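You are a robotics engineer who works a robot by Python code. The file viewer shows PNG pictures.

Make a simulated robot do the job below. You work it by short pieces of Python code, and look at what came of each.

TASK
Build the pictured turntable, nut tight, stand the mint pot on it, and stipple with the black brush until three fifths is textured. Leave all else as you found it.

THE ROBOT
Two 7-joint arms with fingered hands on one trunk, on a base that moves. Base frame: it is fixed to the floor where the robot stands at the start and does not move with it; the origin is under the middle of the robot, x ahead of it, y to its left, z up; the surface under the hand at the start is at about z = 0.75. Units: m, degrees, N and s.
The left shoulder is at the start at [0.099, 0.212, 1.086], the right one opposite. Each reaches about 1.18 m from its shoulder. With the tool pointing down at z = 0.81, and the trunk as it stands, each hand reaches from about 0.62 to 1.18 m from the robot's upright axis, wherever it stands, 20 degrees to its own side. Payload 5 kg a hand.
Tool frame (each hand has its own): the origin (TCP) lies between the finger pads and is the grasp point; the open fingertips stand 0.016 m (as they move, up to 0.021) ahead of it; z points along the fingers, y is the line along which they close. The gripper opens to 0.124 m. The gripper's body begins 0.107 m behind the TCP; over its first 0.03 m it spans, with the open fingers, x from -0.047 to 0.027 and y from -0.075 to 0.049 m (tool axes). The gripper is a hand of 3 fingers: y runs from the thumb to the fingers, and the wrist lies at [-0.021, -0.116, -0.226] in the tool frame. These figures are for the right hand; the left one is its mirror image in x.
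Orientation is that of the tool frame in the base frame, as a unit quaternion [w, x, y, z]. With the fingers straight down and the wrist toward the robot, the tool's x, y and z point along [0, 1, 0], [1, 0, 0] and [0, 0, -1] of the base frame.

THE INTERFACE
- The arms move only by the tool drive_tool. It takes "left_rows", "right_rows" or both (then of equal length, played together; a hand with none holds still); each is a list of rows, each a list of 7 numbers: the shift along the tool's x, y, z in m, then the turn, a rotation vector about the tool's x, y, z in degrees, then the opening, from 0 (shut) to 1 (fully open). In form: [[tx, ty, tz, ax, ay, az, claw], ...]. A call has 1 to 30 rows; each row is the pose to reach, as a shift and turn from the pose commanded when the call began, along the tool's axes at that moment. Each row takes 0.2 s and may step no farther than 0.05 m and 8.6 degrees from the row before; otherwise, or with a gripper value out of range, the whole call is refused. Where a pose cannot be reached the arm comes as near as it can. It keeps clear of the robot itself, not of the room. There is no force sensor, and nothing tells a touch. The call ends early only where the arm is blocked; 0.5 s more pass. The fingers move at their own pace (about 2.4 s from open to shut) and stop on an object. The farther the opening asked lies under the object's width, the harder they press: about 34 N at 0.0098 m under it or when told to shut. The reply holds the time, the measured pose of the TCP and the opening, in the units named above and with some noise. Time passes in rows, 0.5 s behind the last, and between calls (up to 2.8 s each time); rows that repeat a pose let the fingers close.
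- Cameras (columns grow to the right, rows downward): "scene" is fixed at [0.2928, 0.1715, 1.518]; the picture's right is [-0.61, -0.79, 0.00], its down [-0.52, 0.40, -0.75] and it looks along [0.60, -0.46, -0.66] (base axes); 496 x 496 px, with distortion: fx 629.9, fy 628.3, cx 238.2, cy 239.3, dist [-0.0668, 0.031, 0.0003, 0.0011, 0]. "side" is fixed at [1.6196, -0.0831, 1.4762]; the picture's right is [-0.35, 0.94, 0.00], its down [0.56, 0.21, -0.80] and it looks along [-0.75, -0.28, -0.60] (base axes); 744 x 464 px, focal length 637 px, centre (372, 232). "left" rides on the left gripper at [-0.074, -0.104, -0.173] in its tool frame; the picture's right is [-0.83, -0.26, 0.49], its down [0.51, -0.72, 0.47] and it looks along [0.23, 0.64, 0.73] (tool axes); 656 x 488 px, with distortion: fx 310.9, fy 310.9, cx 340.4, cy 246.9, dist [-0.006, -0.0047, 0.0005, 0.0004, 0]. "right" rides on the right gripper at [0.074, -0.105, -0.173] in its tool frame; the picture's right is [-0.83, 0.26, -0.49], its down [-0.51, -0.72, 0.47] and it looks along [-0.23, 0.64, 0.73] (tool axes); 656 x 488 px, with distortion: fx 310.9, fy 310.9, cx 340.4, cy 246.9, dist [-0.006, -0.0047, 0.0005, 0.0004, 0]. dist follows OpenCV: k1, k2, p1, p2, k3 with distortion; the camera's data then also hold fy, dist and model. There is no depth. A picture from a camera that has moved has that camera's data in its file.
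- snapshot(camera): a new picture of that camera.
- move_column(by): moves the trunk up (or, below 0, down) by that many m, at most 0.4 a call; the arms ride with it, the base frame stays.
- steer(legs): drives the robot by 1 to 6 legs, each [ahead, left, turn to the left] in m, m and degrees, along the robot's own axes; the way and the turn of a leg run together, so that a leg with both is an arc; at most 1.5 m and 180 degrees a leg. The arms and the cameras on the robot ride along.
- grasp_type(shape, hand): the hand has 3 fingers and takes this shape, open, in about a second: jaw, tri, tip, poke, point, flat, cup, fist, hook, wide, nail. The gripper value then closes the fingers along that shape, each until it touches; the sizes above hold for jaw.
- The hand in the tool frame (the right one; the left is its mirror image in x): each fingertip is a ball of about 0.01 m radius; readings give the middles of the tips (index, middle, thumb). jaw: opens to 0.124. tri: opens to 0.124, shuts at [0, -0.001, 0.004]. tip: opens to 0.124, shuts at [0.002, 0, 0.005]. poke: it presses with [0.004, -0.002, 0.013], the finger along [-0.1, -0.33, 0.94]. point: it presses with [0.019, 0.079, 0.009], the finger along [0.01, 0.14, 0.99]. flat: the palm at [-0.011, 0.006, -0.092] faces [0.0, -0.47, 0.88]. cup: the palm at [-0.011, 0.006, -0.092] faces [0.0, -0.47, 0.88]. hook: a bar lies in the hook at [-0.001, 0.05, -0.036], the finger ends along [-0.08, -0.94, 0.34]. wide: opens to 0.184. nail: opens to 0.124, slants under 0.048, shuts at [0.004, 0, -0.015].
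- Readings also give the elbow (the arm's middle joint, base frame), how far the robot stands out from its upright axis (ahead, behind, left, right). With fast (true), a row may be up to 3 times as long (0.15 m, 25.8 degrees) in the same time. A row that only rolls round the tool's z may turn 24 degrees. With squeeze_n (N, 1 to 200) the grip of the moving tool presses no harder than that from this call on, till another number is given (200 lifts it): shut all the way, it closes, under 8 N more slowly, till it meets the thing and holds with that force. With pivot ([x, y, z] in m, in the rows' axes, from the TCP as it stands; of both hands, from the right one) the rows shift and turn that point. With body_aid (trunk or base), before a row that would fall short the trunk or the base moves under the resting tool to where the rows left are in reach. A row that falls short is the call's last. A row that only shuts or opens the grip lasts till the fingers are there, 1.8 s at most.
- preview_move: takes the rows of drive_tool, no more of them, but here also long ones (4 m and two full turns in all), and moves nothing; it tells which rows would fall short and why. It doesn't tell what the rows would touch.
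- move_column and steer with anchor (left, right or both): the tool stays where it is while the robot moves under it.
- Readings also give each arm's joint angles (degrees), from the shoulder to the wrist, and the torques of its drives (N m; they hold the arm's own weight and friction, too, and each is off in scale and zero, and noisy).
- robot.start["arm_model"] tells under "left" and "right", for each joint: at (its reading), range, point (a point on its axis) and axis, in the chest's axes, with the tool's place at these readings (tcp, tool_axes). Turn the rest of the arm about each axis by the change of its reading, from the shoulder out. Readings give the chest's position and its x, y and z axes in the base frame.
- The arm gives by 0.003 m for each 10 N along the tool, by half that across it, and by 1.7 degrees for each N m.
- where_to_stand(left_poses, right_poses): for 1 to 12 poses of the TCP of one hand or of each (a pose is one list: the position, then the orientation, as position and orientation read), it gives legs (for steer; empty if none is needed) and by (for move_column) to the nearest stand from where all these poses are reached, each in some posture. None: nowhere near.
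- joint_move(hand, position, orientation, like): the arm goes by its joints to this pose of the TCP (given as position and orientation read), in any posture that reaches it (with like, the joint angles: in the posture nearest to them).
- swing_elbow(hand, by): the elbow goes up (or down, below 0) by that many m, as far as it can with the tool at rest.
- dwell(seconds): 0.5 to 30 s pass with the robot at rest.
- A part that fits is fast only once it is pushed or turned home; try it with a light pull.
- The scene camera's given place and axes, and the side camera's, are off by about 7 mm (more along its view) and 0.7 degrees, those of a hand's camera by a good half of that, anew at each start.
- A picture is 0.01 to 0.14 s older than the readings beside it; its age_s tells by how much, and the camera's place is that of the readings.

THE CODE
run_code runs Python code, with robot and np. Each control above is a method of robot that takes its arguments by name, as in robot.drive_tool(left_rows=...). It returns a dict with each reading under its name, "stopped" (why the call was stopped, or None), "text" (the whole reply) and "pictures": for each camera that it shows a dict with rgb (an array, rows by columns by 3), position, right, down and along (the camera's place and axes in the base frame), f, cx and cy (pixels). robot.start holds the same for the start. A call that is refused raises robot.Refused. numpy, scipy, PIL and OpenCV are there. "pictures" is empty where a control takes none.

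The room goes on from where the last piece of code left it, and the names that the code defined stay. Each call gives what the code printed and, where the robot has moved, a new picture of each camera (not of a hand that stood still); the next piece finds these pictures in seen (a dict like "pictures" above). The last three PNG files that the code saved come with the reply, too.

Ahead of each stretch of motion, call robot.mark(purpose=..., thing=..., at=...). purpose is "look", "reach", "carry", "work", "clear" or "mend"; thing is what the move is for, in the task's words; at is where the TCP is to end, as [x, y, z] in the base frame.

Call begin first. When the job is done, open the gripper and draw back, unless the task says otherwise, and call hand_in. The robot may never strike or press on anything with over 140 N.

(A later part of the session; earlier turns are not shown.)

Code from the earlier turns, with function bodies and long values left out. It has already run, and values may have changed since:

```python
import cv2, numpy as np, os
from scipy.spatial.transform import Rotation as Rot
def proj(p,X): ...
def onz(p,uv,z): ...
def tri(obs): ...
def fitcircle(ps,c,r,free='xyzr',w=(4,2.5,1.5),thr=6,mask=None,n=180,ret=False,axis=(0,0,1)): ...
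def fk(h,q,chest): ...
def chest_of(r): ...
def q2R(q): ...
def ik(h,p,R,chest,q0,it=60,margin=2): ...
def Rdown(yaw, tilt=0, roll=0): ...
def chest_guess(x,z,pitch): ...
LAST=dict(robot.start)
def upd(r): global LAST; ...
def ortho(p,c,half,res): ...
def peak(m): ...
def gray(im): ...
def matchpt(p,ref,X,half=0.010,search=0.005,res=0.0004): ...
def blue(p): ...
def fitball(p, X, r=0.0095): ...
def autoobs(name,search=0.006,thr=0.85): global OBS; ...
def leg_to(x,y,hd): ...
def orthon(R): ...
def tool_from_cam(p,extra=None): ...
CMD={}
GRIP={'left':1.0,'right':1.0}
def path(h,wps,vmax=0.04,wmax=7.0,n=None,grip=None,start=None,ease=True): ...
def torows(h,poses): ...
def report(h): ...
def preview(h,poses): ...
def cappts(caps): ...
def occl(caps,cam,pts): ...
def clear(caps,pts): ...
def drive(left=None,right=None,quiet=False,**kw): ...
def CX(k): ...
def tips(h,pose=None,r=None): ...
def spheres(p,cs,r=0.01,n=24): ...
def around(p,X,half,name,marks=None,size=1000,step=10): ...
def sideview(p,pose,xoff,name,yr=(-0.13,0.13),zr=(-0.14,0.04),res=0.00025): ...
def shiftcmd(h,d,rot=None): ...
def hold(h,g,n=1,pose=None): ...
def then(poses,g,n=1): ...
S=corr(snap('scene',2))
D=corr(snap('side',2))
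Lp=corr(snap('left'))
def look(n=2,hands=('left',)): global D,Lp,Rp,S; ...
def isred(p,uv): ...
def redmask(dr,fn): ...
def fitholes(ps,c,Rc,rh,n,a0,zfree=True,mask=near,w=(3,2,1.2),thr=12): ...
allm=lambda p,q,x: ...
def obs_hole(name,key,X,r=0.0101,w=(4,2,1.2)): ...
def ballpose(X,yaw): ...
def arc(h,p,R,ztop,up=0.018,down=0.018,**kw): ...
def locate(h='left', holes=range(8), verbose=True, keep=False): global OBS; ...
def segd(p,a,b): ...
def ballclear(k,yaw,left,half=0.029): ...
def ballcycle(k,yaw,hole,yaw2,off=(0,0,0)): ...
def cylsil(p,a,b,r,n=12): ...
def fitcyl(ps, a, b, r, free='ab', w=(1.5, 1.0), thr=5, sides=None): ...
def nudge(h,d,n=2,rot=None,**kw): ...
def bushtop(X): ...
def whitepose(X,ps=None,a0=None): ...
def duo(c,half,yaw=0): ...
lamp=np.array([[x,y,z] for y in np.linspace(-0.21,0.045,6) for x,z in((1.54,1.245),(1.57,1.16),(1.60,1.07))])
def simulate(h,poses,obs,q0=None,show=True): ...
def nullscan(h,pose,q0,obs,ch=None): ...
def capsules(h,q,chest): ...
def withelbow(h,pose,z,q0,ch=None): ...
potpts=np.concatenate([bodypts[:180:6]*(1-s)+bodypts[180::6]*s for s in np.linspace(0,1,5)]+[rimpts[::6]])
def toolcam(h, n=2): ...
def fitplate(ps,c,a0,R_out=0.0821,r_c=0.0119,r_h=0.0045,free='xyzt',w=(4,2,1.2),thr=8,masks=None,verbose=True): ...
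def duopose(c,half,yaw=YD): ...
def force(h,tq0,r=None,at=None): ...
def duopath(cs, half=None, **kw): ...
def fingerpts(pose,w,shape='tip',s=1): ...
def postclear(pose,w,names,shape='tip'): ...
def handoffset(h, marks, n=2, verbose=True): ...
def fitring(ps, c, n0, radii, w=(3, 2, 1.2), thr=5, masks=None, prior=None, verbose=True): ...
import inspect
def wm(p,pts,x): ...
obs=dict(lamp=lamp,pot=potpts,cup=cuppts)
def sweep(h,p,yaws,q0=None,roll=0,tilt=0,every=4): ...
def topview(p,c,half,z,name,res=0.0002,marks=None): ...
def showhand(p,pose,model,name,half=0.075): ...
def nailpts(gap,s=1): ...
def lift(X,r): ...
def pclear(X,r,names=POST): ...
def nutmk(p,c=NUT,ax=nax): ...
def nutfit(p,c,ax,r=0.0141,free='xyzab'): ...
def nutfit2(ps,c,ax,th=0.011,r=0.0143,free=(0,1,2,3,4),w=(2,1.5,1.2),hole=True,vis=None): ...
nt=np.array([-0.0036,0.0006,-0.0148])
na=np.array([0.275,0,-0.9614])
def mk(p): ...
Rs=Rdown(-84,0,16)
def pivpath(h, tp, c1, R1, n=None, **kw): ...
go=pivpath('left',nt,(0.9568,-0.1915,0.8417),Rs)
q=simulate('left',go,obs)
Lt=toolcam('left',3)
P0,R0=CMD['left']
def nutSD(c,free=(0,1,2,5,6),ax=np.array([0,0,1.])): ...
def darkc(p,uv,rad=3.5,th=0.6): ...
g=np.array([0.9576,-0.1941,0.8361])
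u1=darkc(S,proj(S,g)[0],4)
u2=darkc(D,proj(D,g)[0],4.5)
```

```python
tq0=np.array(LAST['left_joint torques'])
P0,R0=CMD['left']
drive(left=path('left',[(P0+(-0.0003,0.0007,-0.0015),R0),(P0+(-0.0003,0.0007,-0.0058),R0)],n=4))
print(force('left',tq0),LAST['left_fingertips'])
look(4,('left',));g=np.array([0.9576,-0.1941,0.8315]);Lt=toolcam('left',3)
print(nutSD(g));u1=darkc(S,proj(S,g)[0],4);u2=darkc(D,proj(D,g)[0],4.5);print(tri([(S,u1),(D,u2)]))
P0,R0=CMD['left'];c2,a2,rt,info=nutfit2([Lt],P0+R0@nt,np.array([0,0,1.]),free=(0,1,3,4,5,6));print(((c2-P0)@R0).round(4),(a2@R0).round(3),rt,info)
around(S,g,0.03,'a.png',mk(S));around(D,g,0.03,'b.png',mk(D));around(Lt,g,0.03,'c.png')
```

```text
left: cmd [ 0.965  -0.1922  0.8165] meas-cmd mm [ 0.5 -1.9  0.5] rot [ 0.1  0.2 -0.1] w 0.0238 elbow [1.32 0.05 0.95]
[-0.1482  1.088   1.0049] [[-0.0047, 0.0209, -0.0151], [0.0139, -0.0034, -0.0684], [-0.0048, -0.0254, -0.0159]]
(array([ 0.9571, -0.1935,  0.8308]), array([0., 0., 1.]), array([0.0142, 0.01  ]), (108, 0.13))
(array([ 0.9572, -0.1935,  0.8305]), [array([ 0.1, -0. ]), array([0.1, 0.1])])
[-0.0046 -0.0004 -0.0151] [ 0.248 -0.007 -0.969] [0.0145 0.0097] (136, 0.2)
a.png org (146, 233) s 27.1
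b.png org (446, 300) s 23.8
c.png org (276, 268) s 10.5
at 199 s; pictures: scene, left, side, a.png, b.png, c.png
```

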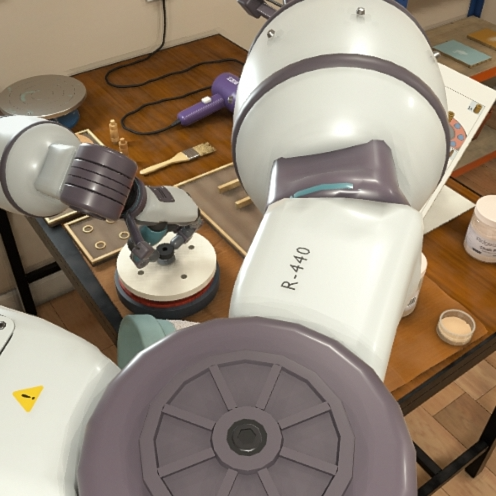

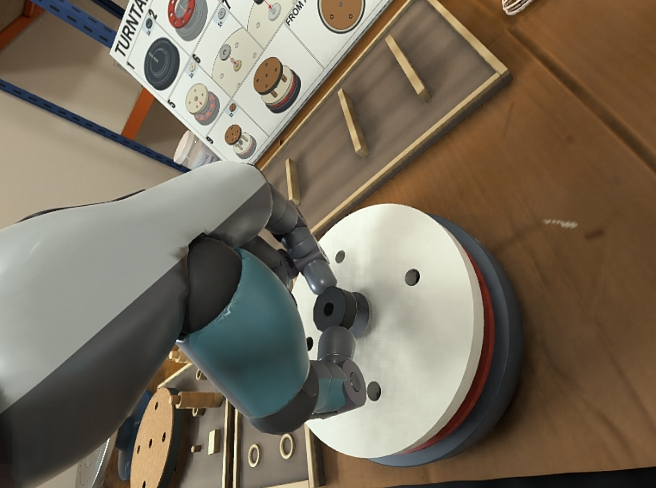

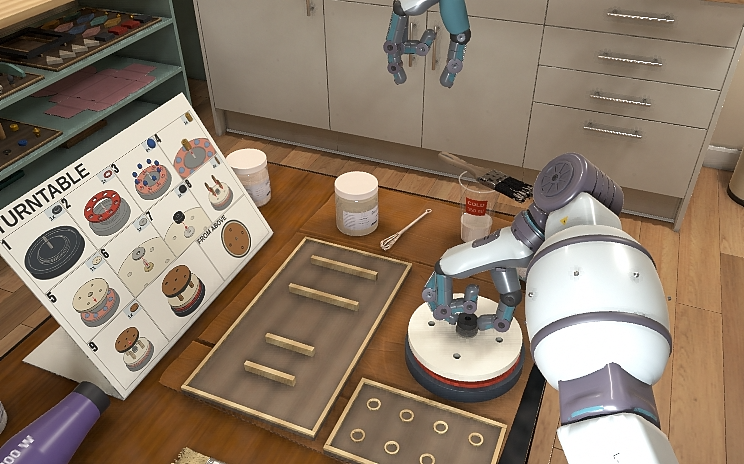

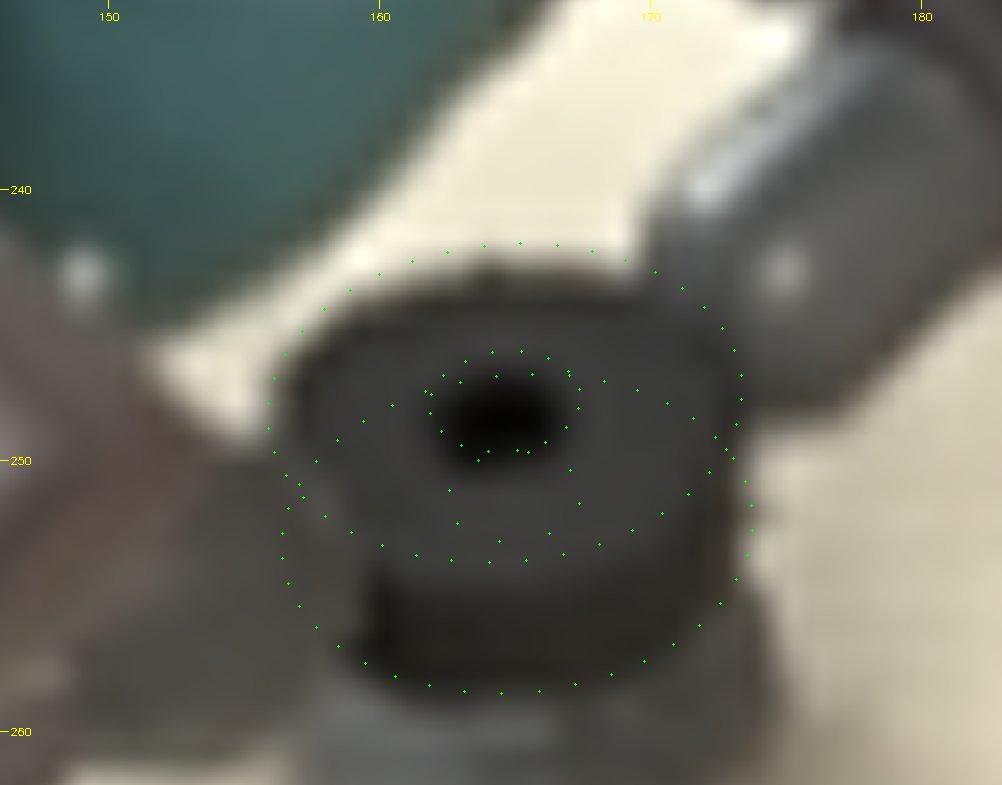

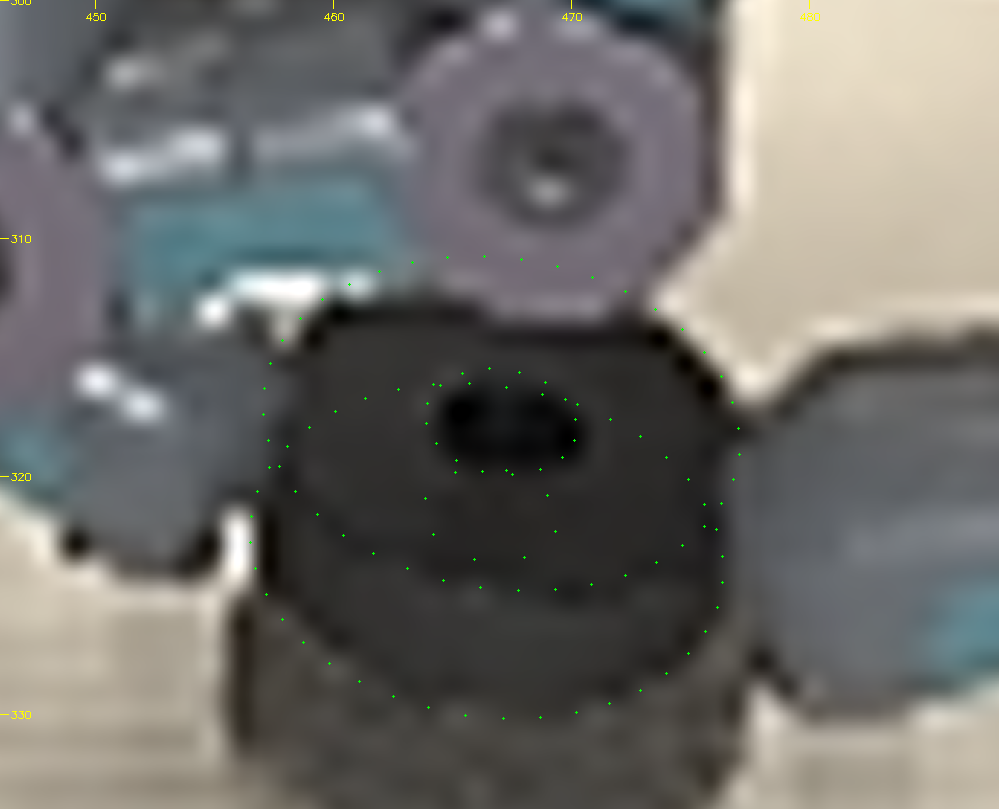

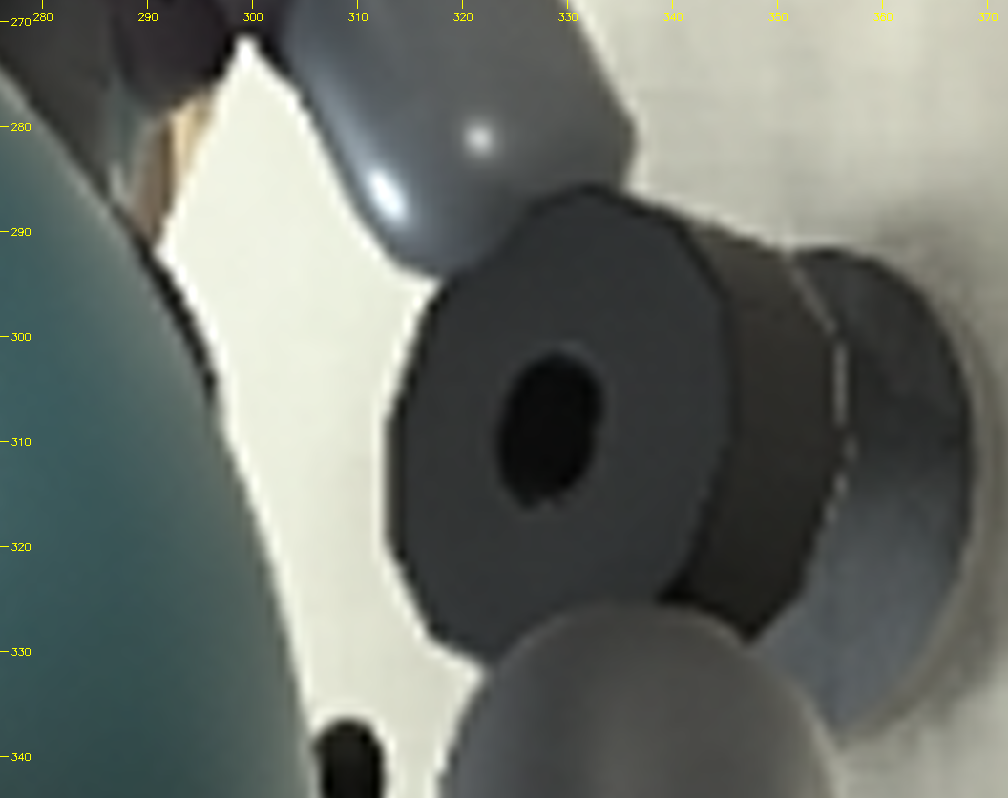

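```python
def nutstate(z,show=False):
    global Lt,g
    look(3,('left',));g=np.array([0.9576,-0.1941,z]);Lt=toolcam('left',2)
    print('SD',nutSD(g)[0::3]);u1=darkc(S,proj(S,g)[0],4);u2=darkc(D,proj(D,g)[0],4.5);print('hole',tri([(S,u1),(D,u2)])[0])
    P0,R0=CMD['left'];c2,a2,rt,info=nutfit2([Lt],P0+R0@nt,np.array([0,0,1.]),free=(0,1,3,4,5,6));print('tool',((c2-P0)@R0).round(4),(a2@R0).round(3),rt,info,LAST['left_fingertips'][[0,2]].round(4).tolist() if hasattr(LAST['left_fingertips'],'round') else LAST['left_fingertips'])
    if show: around(S,g,0.03,'a.png',mk(S));around(D,g,0.03,'b.png',mk(D));around(Lt,g,0.03,'c.png')
tq0=np.array(LAST['left_joint torques'])
nudge('left',(0.0002,-0.0003,-0.003),n=2)
print(force('left',tq0));nutstate(0.829)
```

```text
left: cmd [ 0.9652 -0.1925  0.8135] meas-cmd mm [ 0.6 -4.   1.1] rot [-0.   0.2 -0.1] w 0.0242 elbow [1.32 0.06 0.95]
[-1.562  -0.3439 -2.0945]
SD (array([ 0.9578, -0.1934,  0.8295]), (92, 0.12))
hole [ 0.9578 -0.1941  0.8286]
tool [-0.0035  0.0002 -0.0148] [ 0.3    0.022 -0.954] [0.0148 0.0106] (133, 0.19) [[-0.0047, 0.0209, -0.0151], [0.0139, -0.0034, -0.0684], [-0.0033, -0.0251, -0.0162]]
at 200 s; pictures: scene, side
```

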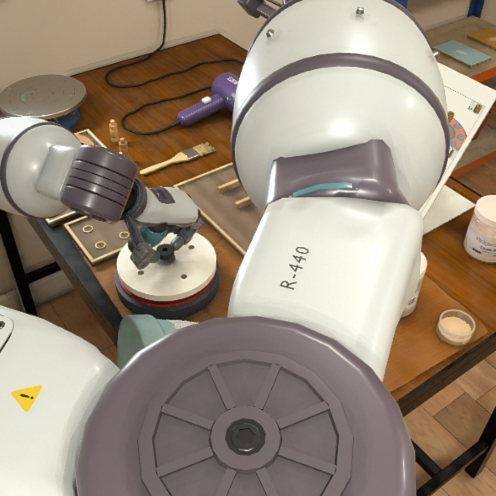

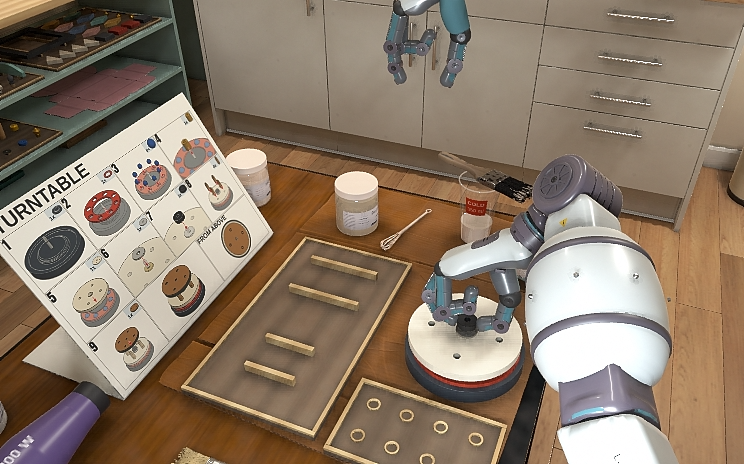

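```python
nudge('left',(0,0,-0.0025),n=2)
print(force('left',tq0));nutstate(0.8275,True)
```

```text
left: cmd [ 0.9652 -0.1925  0.811 ] meas-cmd mm [ 0.8 -3.   2.8] rot [-0.   0.1 -0.1] w 0.0249 elbow [1.33 0.05 0.95]
[-1.6399  0.1258 -4.2708]
SD (array([ 0.9579, -0.1934,  0.8295]), (90, 0.12))
hole [ 0.9578 -0.194   0.8286]
tool [-0.0028  0.0009 -0.0146] [ 0.294  0.018 -0.956] [0.0149 0.0104] (136, 0.24) [[-0.0047, 0.0209, -0.0151], [0.0139, -0.0034, -0.0684], [-0.0033, -0.0251, -0.0162]]
a.png org (146, 234) s 27.1
b.png org (445, 302) s 23.9
c.png org (274, 268) s 10.4
at 200 s; pictures: scene, side, a.png, b.png, c.png
```

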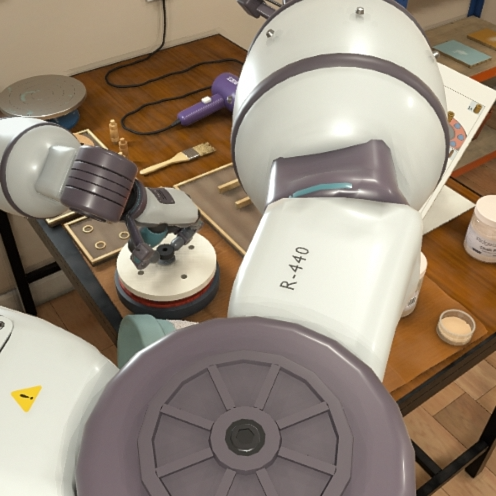

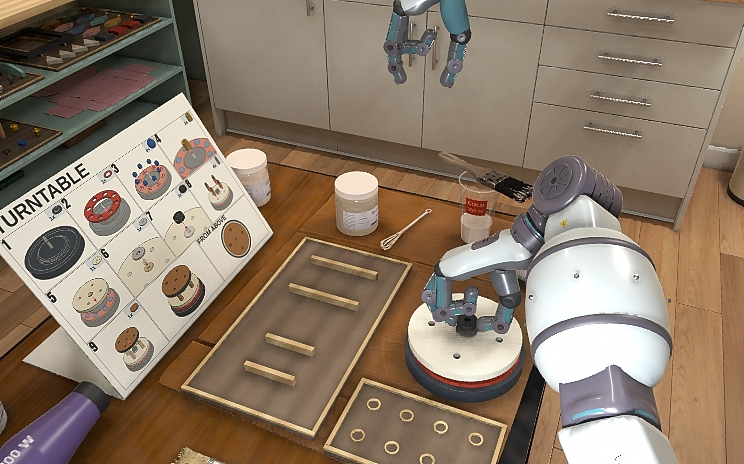

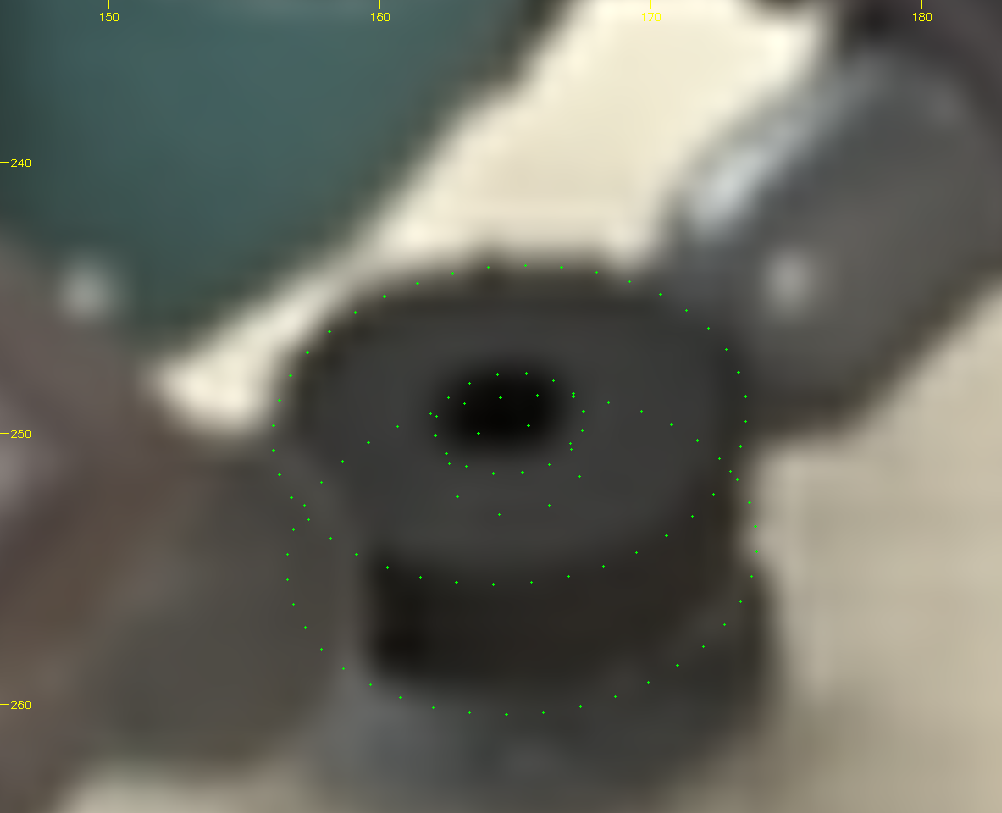

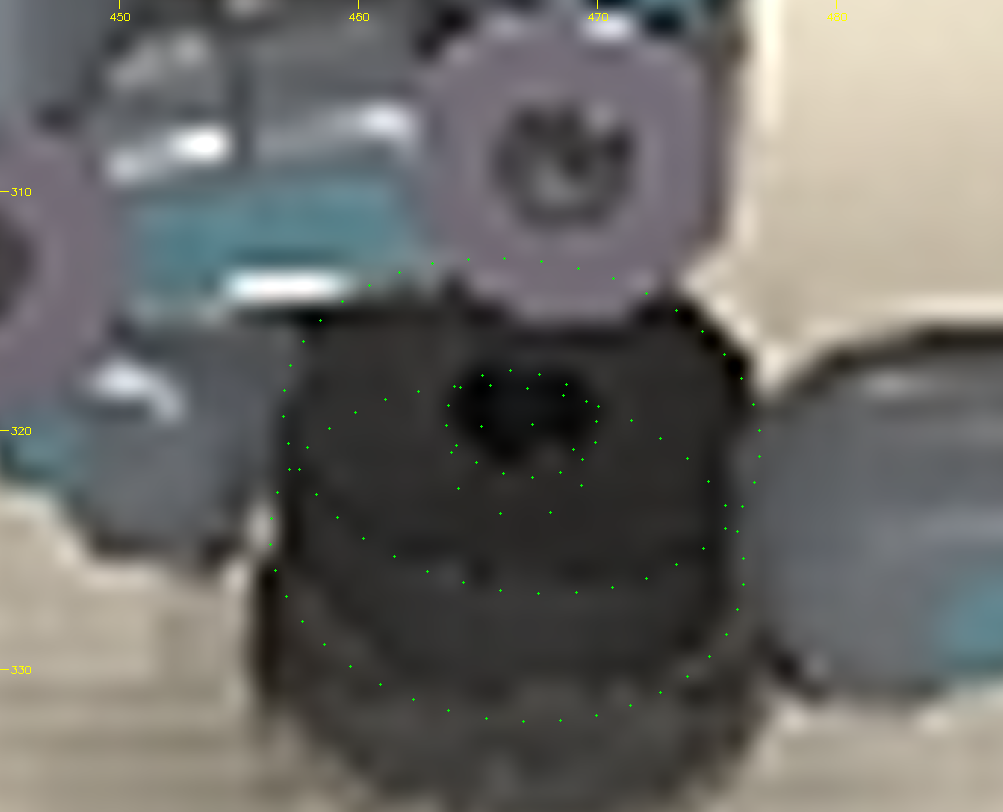

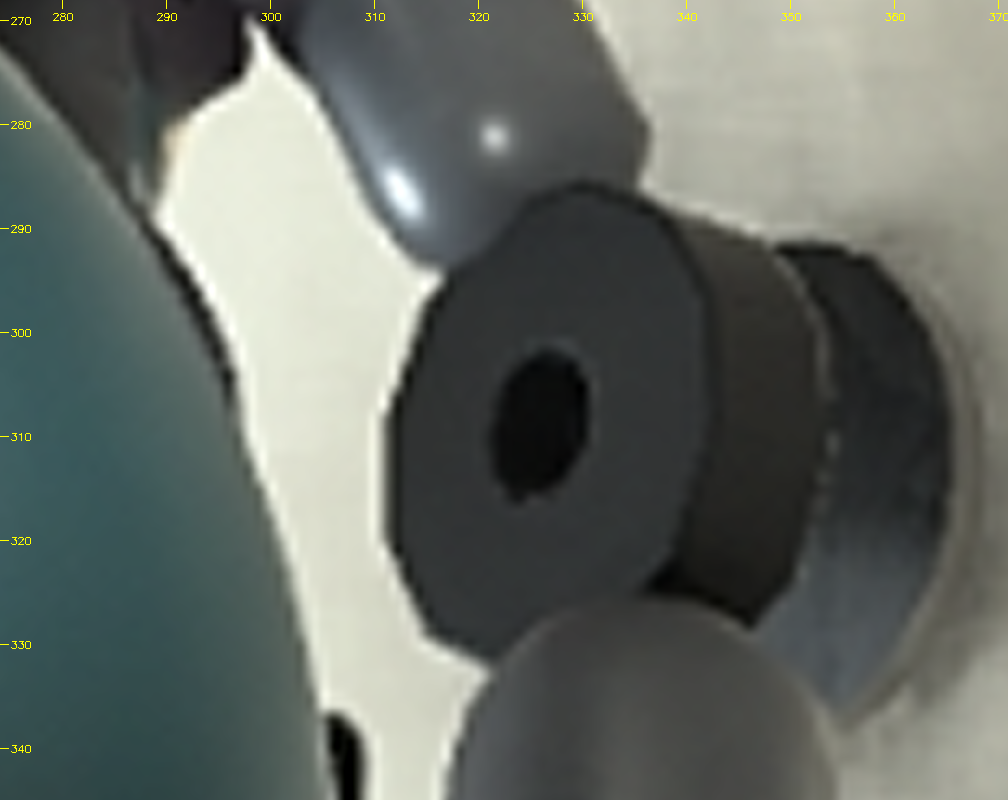

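```python
ch0=chest_of(LAST)
def cyc(q,ch,yaws,roll,z=0.828):
    m=9;mp=9;em=0;zs=[]
    for y in yaws:
        R=Rdown(y,0,roll(y) if callable(roll) else roll);q,e=ik('left',np.array([0.9576,-0.1941,z])-R@nt,R,ch,q);c=capsules('left',q,ch);m=min(m,clear(c,lamp));mp=min(mp,clear(c,potpts));em=max(em,e);zs.append(fk('left',q,ch)[2][3][2])
    return q,round(m,3),round(mp,3),round(em,4),round(max(zs),2)
q0=np.array(LAST['left_joint angles'])
for dx,dy,dz in[(0,0,0),(-0.06,0,0),(-0.12,0,0),(0,0,-0.1),(0,0,0.08),(-0.06,0,-0.1),(-0.06,0.05,0)]:
    chx=(ch0[0]+(dx,dy,dz),ch0[1]);q=q0.copy()
    for k in range(1,9): q,e=ik('left',*CMD['left'],(ch0[0]+np.array((dx,dy,dz))*k/8,ch0[1]),q)
    out=[]
    q,*r=cyc(q,chx,np.arange(-84,-316,-4),16);out.append(r)
    for k in range(2):
        q,*r=cyc(q,chx,np.arange(-320,-59,4),0);out.append(r)
        q,*r=cyc(q,chx,np.arange(-60,-321,-4),0);out.append(r)
    print((dx,dy,dz),[[float(v) for v in r] for r in out])
print(lamp.min(0),lamp.max(0),len(lamp))
```

```text
(0, 0, 0) [[0.026, 0.063, 0.0, 1.14], [0.022, 0.083, 0.0001, 1.16], [0.02, 0.083, 0.0, 1.17], [0.016, 0.083, 0.0, 1.17], [0.014, 0.083, 0.0, 1.17]]
(-0.06, 0, 0) [[0.038, 0.063, 0.0, 1.14], [0.036, 0.083, 0.0001, 1.16], [0.034, 0.083, 0.0, 1.16], [0.031, 0.083, 0.0, 1.16], [0.029, 0.083, 0.0, 1.17]]
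(-0.12, 0, 0) [[0.065, 0.063, 0.0, 1.14], [0.065, 0.083, 0.0001, 1.15], [0.062, 0.083, 0.0, 1.16], [0.06, 0.083, 0.0, 1.16], [0.058, 0.083, 0.0, 1.17]]
(0, 0, -0.1) [[0.023, 0.063, 0.0001, 1.09], [0.006, 0.083, 0.0002, 1.12], [0.005, 0.083, 0.0, 1.13], [0.002, 0.083, 0.0, 1.13], [0.001, 0.083, 0.0, 1.14]]
(0, 0, 0.08) [[0.007, 0.063, 0.0, 1.21], [0.004, 0.083, 0.0001, 1.23], [0.004, 0.083, 0.0, 1.24], [0.002, 0.083, 0.0, 1.25], [0.002, 0.083, 0.0, 1.26]]
(-0.06, 0, -0.1) [[0.047, 0.063, 0.0001, 1.09], [0.02, 0.083, 0.0001, 1.13], [0.019, 0.083, 0.0, 1.13], [0.018, 0.083, 0.0, 1.13], [0.017, 0.083, 0.0, 1.14]]
(-0.06, 0.05, 0) [[0.068, 0.063, 0.0039, 1.13], [0.079, 0.083, 0.0002, 1.15], [0.074, 0.083, 0.0, 1.15], [0.071, 0.083, 0.0, 1.15], [0.067, 0.083, 0.0, 1.16]]
[ 1.54 -0.21  1.07] [1.6   0.045 1.245] 18
at 200 s; pictures: none, as the robot has not moved
```

```python
def turn(h,A,ang,dz=0.0,step=8.4,grip=None,start=None,n=None):
    # turn about the upright line through A (ang<0: clockwise from above)
    P0,R0=start or CMD[h];A=np.array([A[0],A[1],0.]);N=n or int(np.ceil(abs(ang)/step+1.1))
    w=np.minimum(1,np.minimum(np.arange(N)+0.7,np.arange(N)[::-1]+0.7)/1.5);s=np.cumsum(w)/w.sum();o=[]
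    for t in s:
        Rz=Rot.from_euler('z',ang*t,degrees=True).as_matrix();o.append((A+Rz@(P0-A)+(0,0,dz*t),Rz@R0,GRIP[h] if grip is None else grip))
    return o
P0,R0=CMD['left'];A=P0+R0@nt;print(A)
s1=turn('left',A,-64,0.0);simulate('left',s1,obs)
robot.mark(purpose="work",thing="black nut",at=list(map(float,s1[-1][0])))
drive(left=s1)
Lt=toolcam('left',2);P0,R0=CMD['left'];around(Lt,P0+R0@nt,0.04,'c.png')
print(force('left',tq0))
```

```text
[ 0.9578 -0.1939  0.8242]
left q [ 74.  37. -76. 115.  33. -61.  16.] err 0.0000 elbow [1.45 0.06 1.03] xmax 1.45 {'lamp': 0.058, 'pot': 0.061, 'cup': 0.135}
left: cmd [ 0.9623 -0.2     0.811 ] meas-cmd mm [-1.4 -3.4  2.4] rot [-0.3 -0.1  0.3] w 0.0247 elbow [1.45 0.06 1.04]
c.png org (263, 257) s 7.9
[ 4.0412 -0.1415 -1.5603]
at 203 s; pictures: scene, left, side, c.png
```

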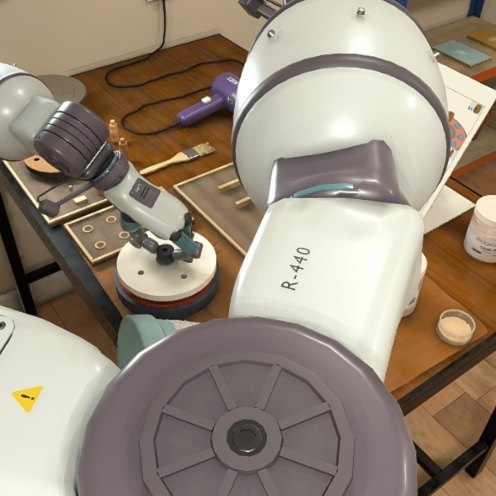

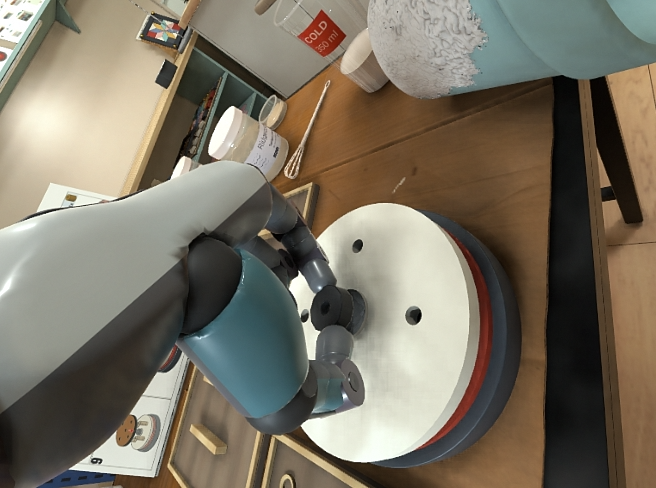

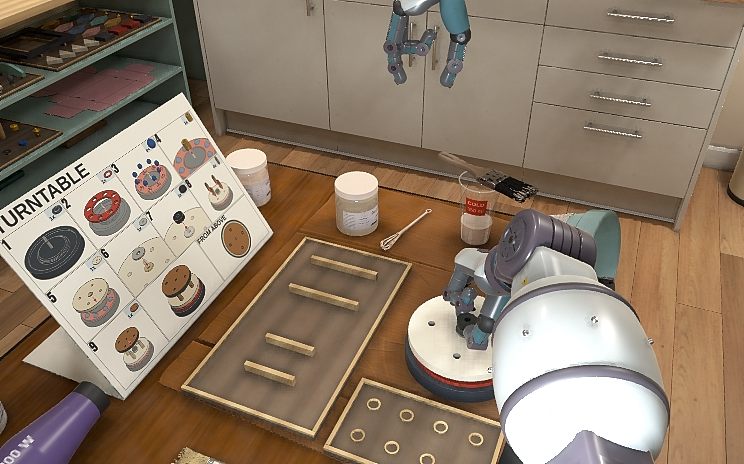

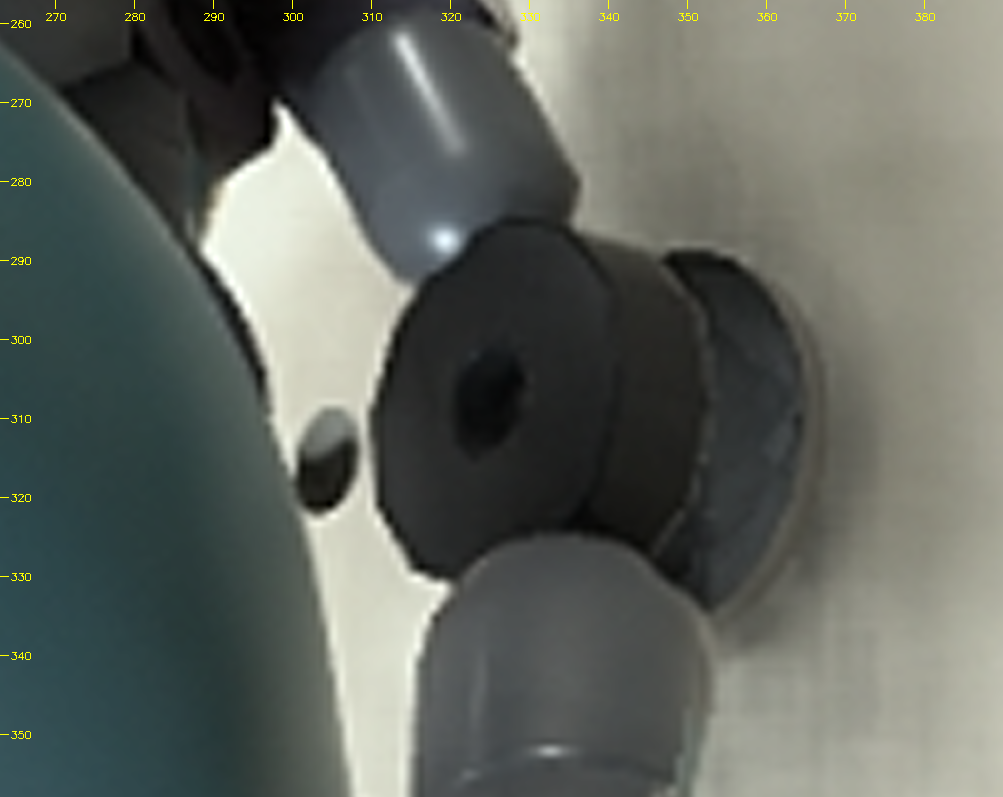

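```python
q0=np.array(LAST['left_joint angles'])
for dx,dy,dz in[(-0.13,0.0,0),(-0.13,0.02,0),(-0.16,0.01,0)]:
    chx=(ch0[0]+(dx,dy,dz),ch0[1]);q=q0.copy()
    for k in range(1,9): q,e=ik('left',*CMD['left'],(ch0[0]+np.array((dx,dy,dz))*k/8,ch0[1]),q)
    out=[]
    q,*r=cyc(q,chx,np.arange(-148,-29,4),0,0.82);out.append(r)
    for k in range(2):
        q,*r=cyc(q,chx,np.arange(-30,-331,-4),0,0.82);out.append(r)
        q,*r=cyc(q,chx,np.arange(-330,-29,4),0,0.82);out.append(r)
    print((dx,dy,dz),[[float(v) for v in r] for r in out],q.round())
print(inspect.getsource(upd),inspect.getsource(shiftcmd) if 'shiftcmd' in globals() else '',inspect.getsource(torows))
```

```text
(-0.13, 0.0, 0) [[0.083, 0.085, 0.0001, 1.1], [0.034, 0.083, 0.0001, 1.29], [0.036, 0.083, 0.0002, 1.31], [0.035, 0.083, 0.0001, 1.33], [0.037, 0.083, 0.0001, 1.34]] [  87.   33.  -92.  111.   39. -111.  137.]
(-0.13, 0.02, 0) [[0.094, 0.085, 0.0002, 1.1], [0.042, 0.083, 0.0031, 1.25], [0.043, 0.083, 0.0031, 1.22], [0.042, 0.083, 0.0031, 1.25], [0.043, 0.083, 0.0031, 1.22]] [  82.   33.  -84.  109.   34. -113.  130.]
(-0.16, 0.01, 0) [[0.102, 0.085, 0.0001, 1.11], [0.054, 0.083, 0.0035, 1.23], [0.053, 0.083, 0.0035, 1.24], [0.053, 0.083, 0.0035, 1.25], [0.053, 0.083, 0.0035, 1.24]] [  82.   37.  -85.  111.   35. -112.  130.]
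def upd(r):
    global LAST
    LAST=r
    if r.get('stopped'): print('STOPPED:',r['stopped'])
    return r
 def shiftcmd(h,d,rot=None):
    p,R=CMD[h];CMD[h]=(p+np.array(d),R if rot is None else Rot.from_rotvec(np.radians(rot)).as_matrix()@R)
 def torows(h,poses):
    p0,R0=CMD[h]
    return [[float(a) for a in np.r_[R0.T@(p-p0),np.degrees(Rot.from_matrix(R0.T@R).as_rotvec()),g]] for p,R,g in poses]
at 203 s; pictures: none, as the robot has not moved
```

```python
robot.mark(purpose="work",thing="black nut",at=list(map(float,CMD['left'][0])))
drive(left=hold('left',0.40,1))
before={k:np.array(LAST[k]) for k in('left_position','right_position','chest position')}
r=upd(robot.steer(legs=[[-0.01,-0.15,0]],anchor='left'))
print(r['text'])
look(3,('left',));g=np.array([0.9576,-0.1941,0.828])
around(S,g,0.04,'a.png',mk(S));around(D,g,0.04,'b.png',mk(D));around(Lp,g,0.04,'c.png',mk(Lp))
```

```text
left: cmd [ 0.9623 -0.2     0.811 ] meas-cmd mm [-0.2 -2.1 -1. ] rot [-0.1  0.  -0. ] w 0.0493 elbow [1.45 0.06 1.03]
t: 207.7
left_position: [0.967, -0.2032, 0.8112]
left_orientation: [0.068, 0.866, -0.48, 0.122]
left_width: 0.0495
left_shape: nail
left_fingertips: [[-0.0029, 0.035, -0.0132], [0.0134, -0.0044, -0.0572], [-0.0035, -0.0348, -0.0153]]
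left_joint angles: [73.8, 53.9, -74.8, 116.2, 42.5, -48.7, 5.8]
left_joint torques: [26.47, 9.12, 17.87, 8.86, -0.19, 0.8, -0.38]
left_elbow: [1.4065, 0.1332, 1.0944]
right_position: [0.5953, -0.328, 1.0916]
right_orientation: [-0.005, 0.994, 0.086, 0.068]
right_width: 0.0477
right_shape: tip
right_fingertips: [[0.0004, 0.0341, 0.0048], [-0.0131, -0.0041, -0.0565], [-0.0001, -0.0365, 0.0038]]
right_joint angles: [112.1, 58.9, -85.2, 105.6, 72.3, -60.3, 43.6]
right_joint torques: [38.88, 2.51, 20.27, 1.11, -0.61, 1.05, 0.13]
right_elbow: [0.2277, 0.1047, 1.2794]
trunk travel left (down, up): [-0.473, 0.09]
robot x, y, heading: [0.8296, 0.4439, -90.2]
stands out: [0.834, 0.26, 0.663, 0.686]
chest position: [0.8307, 0.4016, 1.29]
chest axes: [[-0.0012, -0.9195, -0.3932], [1.0, -0.0011, -0.0005], [0.0, -0.3932, 0.9195]]
a.png org (140, 229) s 20.3
b.png org (438, 297) s 17.9
c.png org (263, 249) s 7.8
at 208 s; pictures: scene, right, left, side, a.png, b.png, c.png
```

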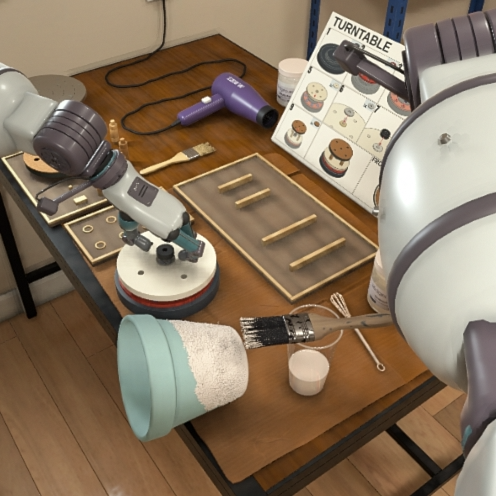

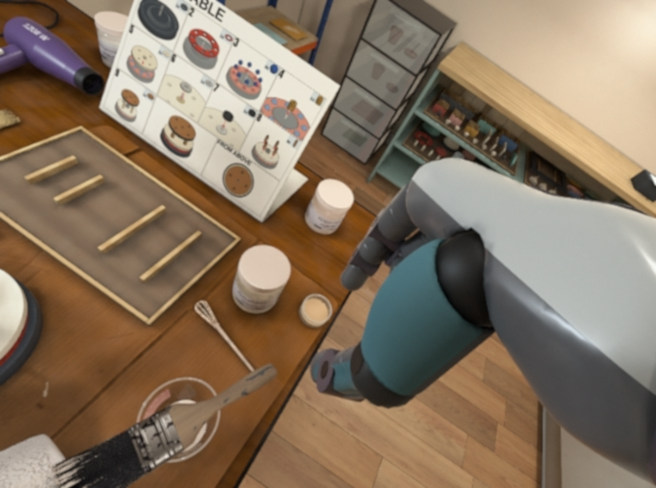

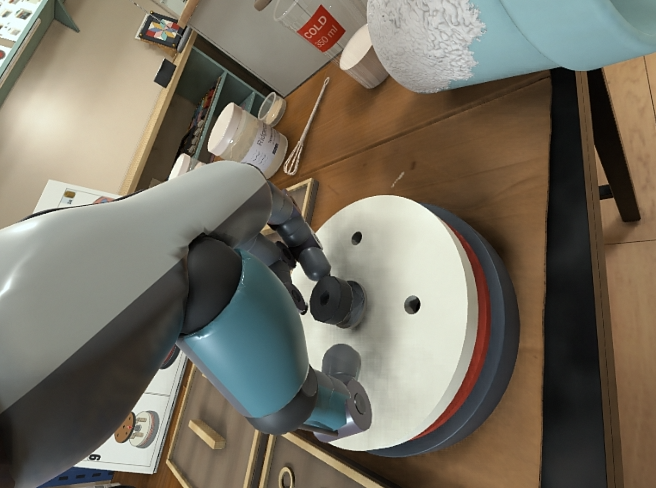

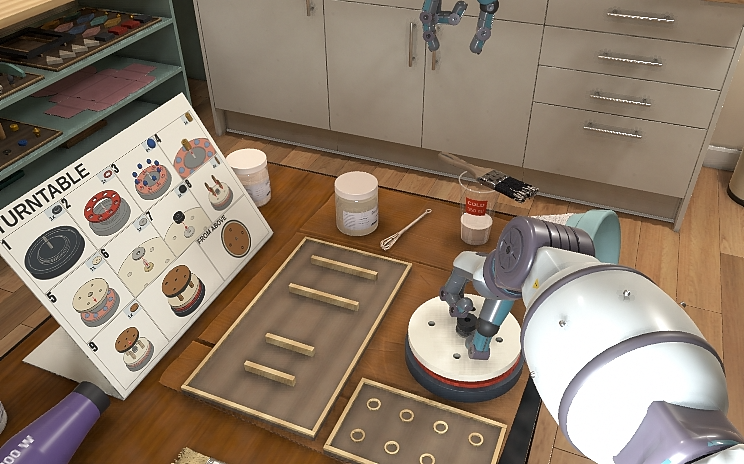

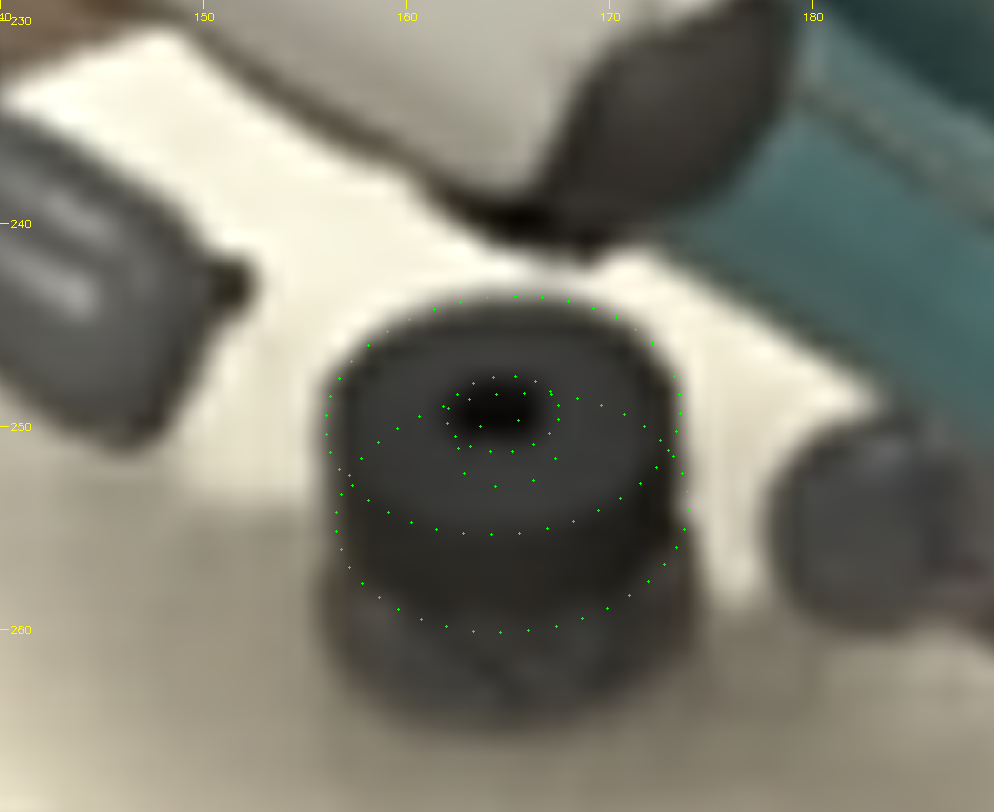

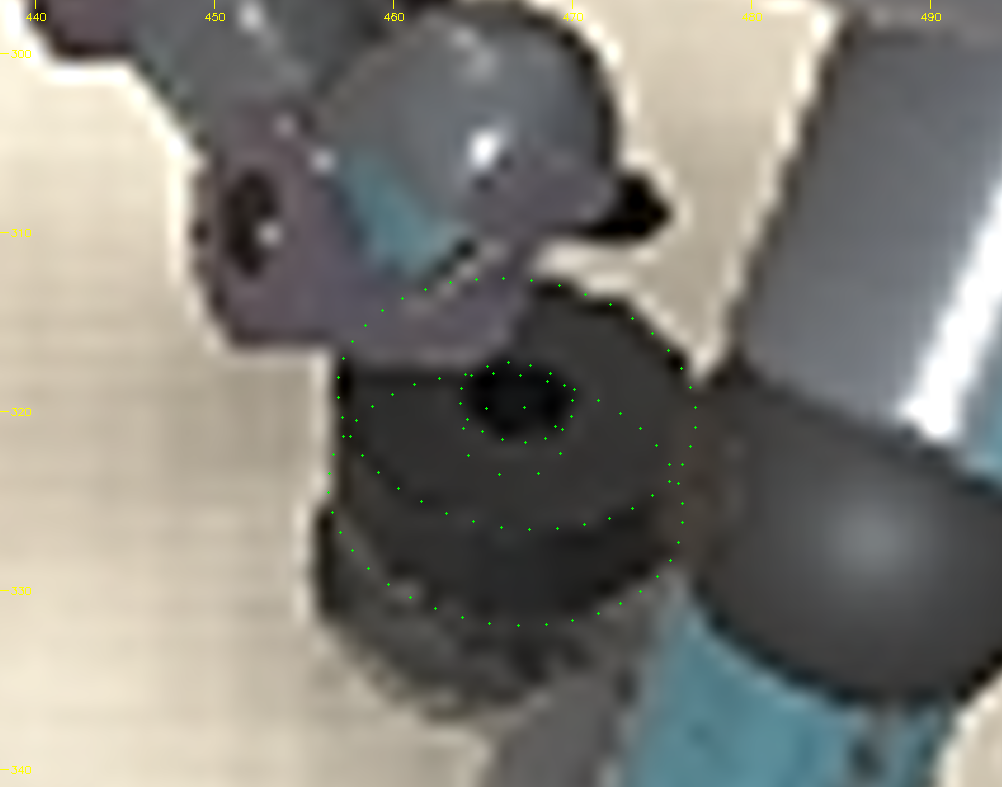

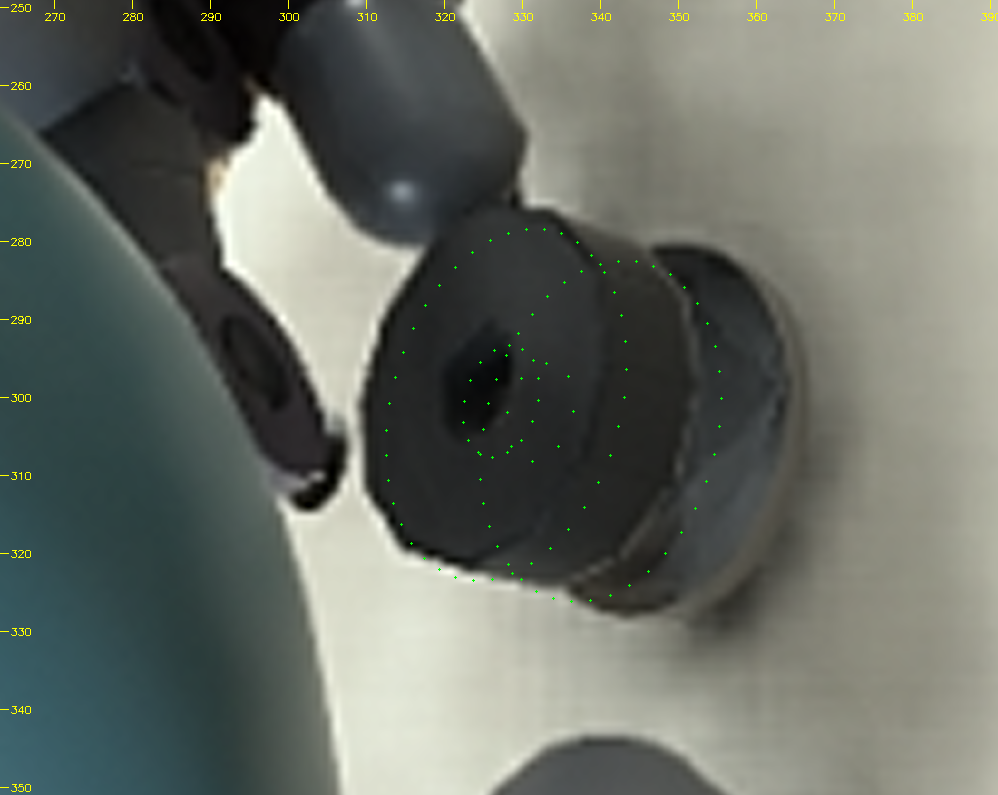

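```python
Rm=q2R(LAST['left_orientation']);print(np.degrees(Rot.from_matrix(Rm@CMD['left'][1].T).as_rotvec()))
CMD['left']=(np.array(LAST['left_position'],float),Rm)
CMD['right']=(np.array(LAST['right_position'],float),q2R(LAST['right_orientation']))
u1=darkc(S,proj(S,g)[0],4);u2=darkc(D,proj(D,g)[0]+(0,0.3),3.6);hc=tri([(S,u1),(D,u2)])[0];print('hole',hc,u1,u2)
print(fitcircle([S,D],(0.9576,-0.1941,0.7767),0.088,'xy',w=(2,1.5,1.2)))
Lt=toolcam('left',3);P0,R0=CMD['left']
c2,a2,rt,info=nutfit2([Lt],onz(Lt,np.array([324.5,297.5]),hc[2]),np.array([0,0,1.]),free=(0,1,3,4,5,6));print(c2,a2,rt,info)
```

```text
[-0.0697  0.0008 -0.0021]
hole [ 0.9578 -0.1939  0.8285] [164.4456 249.234 ] [466.8051 319.2106]
(array([ 0.9574, -0.1941,  0.7767,  0.088 ]), (224, 0.2))
[ 0.9566 -0.1965  0.8285] [-0.0081 -0.0303  0.9995] [0.0147 0.0099] (131, 0.19)
(ps, c, a0, R_out=0.0821, r_c=0.0119, r_h=0.0045, free='xyzt', w=(4, 2, 1.2), thr=8, masks=None, verbose=True)
at 208 s; pictures: none, as the robot has not moved
```

```python
A=np.array([0.9566,-0.1962]);gt=np.array([-0.004,0.0,0.0])
def atnut(yaw,z,A_=None):
    R=Rdown(yaw);a=A if A_ is None else A_;return (np.array([a[0],a[1],z])-R@gt,R)
P0,R0=CMD['left'];tp=np.array([-0.004,0,-0.016])
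P1,R1=atnut(-60,0.8085)
back=pivpath('left',tp,P1+R1@tp,R1,wmax=8.2,grip=0.38)
# centre the open hand in the first rows
c0=P0+R0@tp;c1=P1+R1@tp
back=[(c0+(c1-c0)*min(1,(i+1)/3)-R@tp,R,g_) for i,(p,R,g_) in enumerate(back)]
q=simulate('left',back,obs);s1=turn('left',A,-260,-0.0015,step=13,start=(P1,R1),grip=0.0);q=simulate('left',s1,obs,q)
print(len(back),len(s1))
drive(left=back)
Lt=toolcam('left',2);P0,R0=CMD['left'];print(nutfit2([Lt],np.r_[A,0.8285],np.array([0,0,1.]),th=0.01,r=0.0146,free=(0,1),w=(4,2,1.2)))
around(Lt,P0+R0@tp,0.04,'c.png')
r=robot.preview_move(left_rows=torows('left',s1));print(r['text'] if isinstance(r,dict) else r)
```

```text
left q [  58.   36.  -57.  117.   11. -102.   85.] err 0.0001 elbow [1.3  0.14 0.96] xmax 1.41 {'lamp': 0.107, 'pot': 0.083, 'cup': 0.141}
left q [  95.   27.  -95.   89.   83. -113. -164.] err 0.0001 elbow [ 1.22 -0.04  1.14] xmax 1.40 {'lamp': 0.108, 'pot': 0.083, 'cup': 0.147}
13 22
left: cmd [ 0.9601 -0.1942  0.8085] meas-cmd mm [-0.6  0.   0.8] rot [-0.1  0.1  0.3] w 0.0484 elbow [1.29 0.14 0.96]
(array([ 0.9569, -0.1957,  0.8285]), array([0., 0., 1.]), array([0.0146, 0.01  ]), (117, 0.34))
c.png org (262, 256) s 7.8
left hand would fall short: row 16, 17, 18, 19, 20, 21, 22 (row 16: joint 6, 7 at its end (1 is at the shoulder); short by 0.001 m and 96.0 degrees; another posture of the arm reaches the last pose; with body_aid the robot looks for a place from which the rows are in reach)
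left fingertips at the last pose, as now bent (base frame): [[0.981, -0.173, 0.821], [0.942, -0.186, 0.863], [0.929, -0.217, 0.824]]
at 211 s; pictures: scene, left, side, c.png
```

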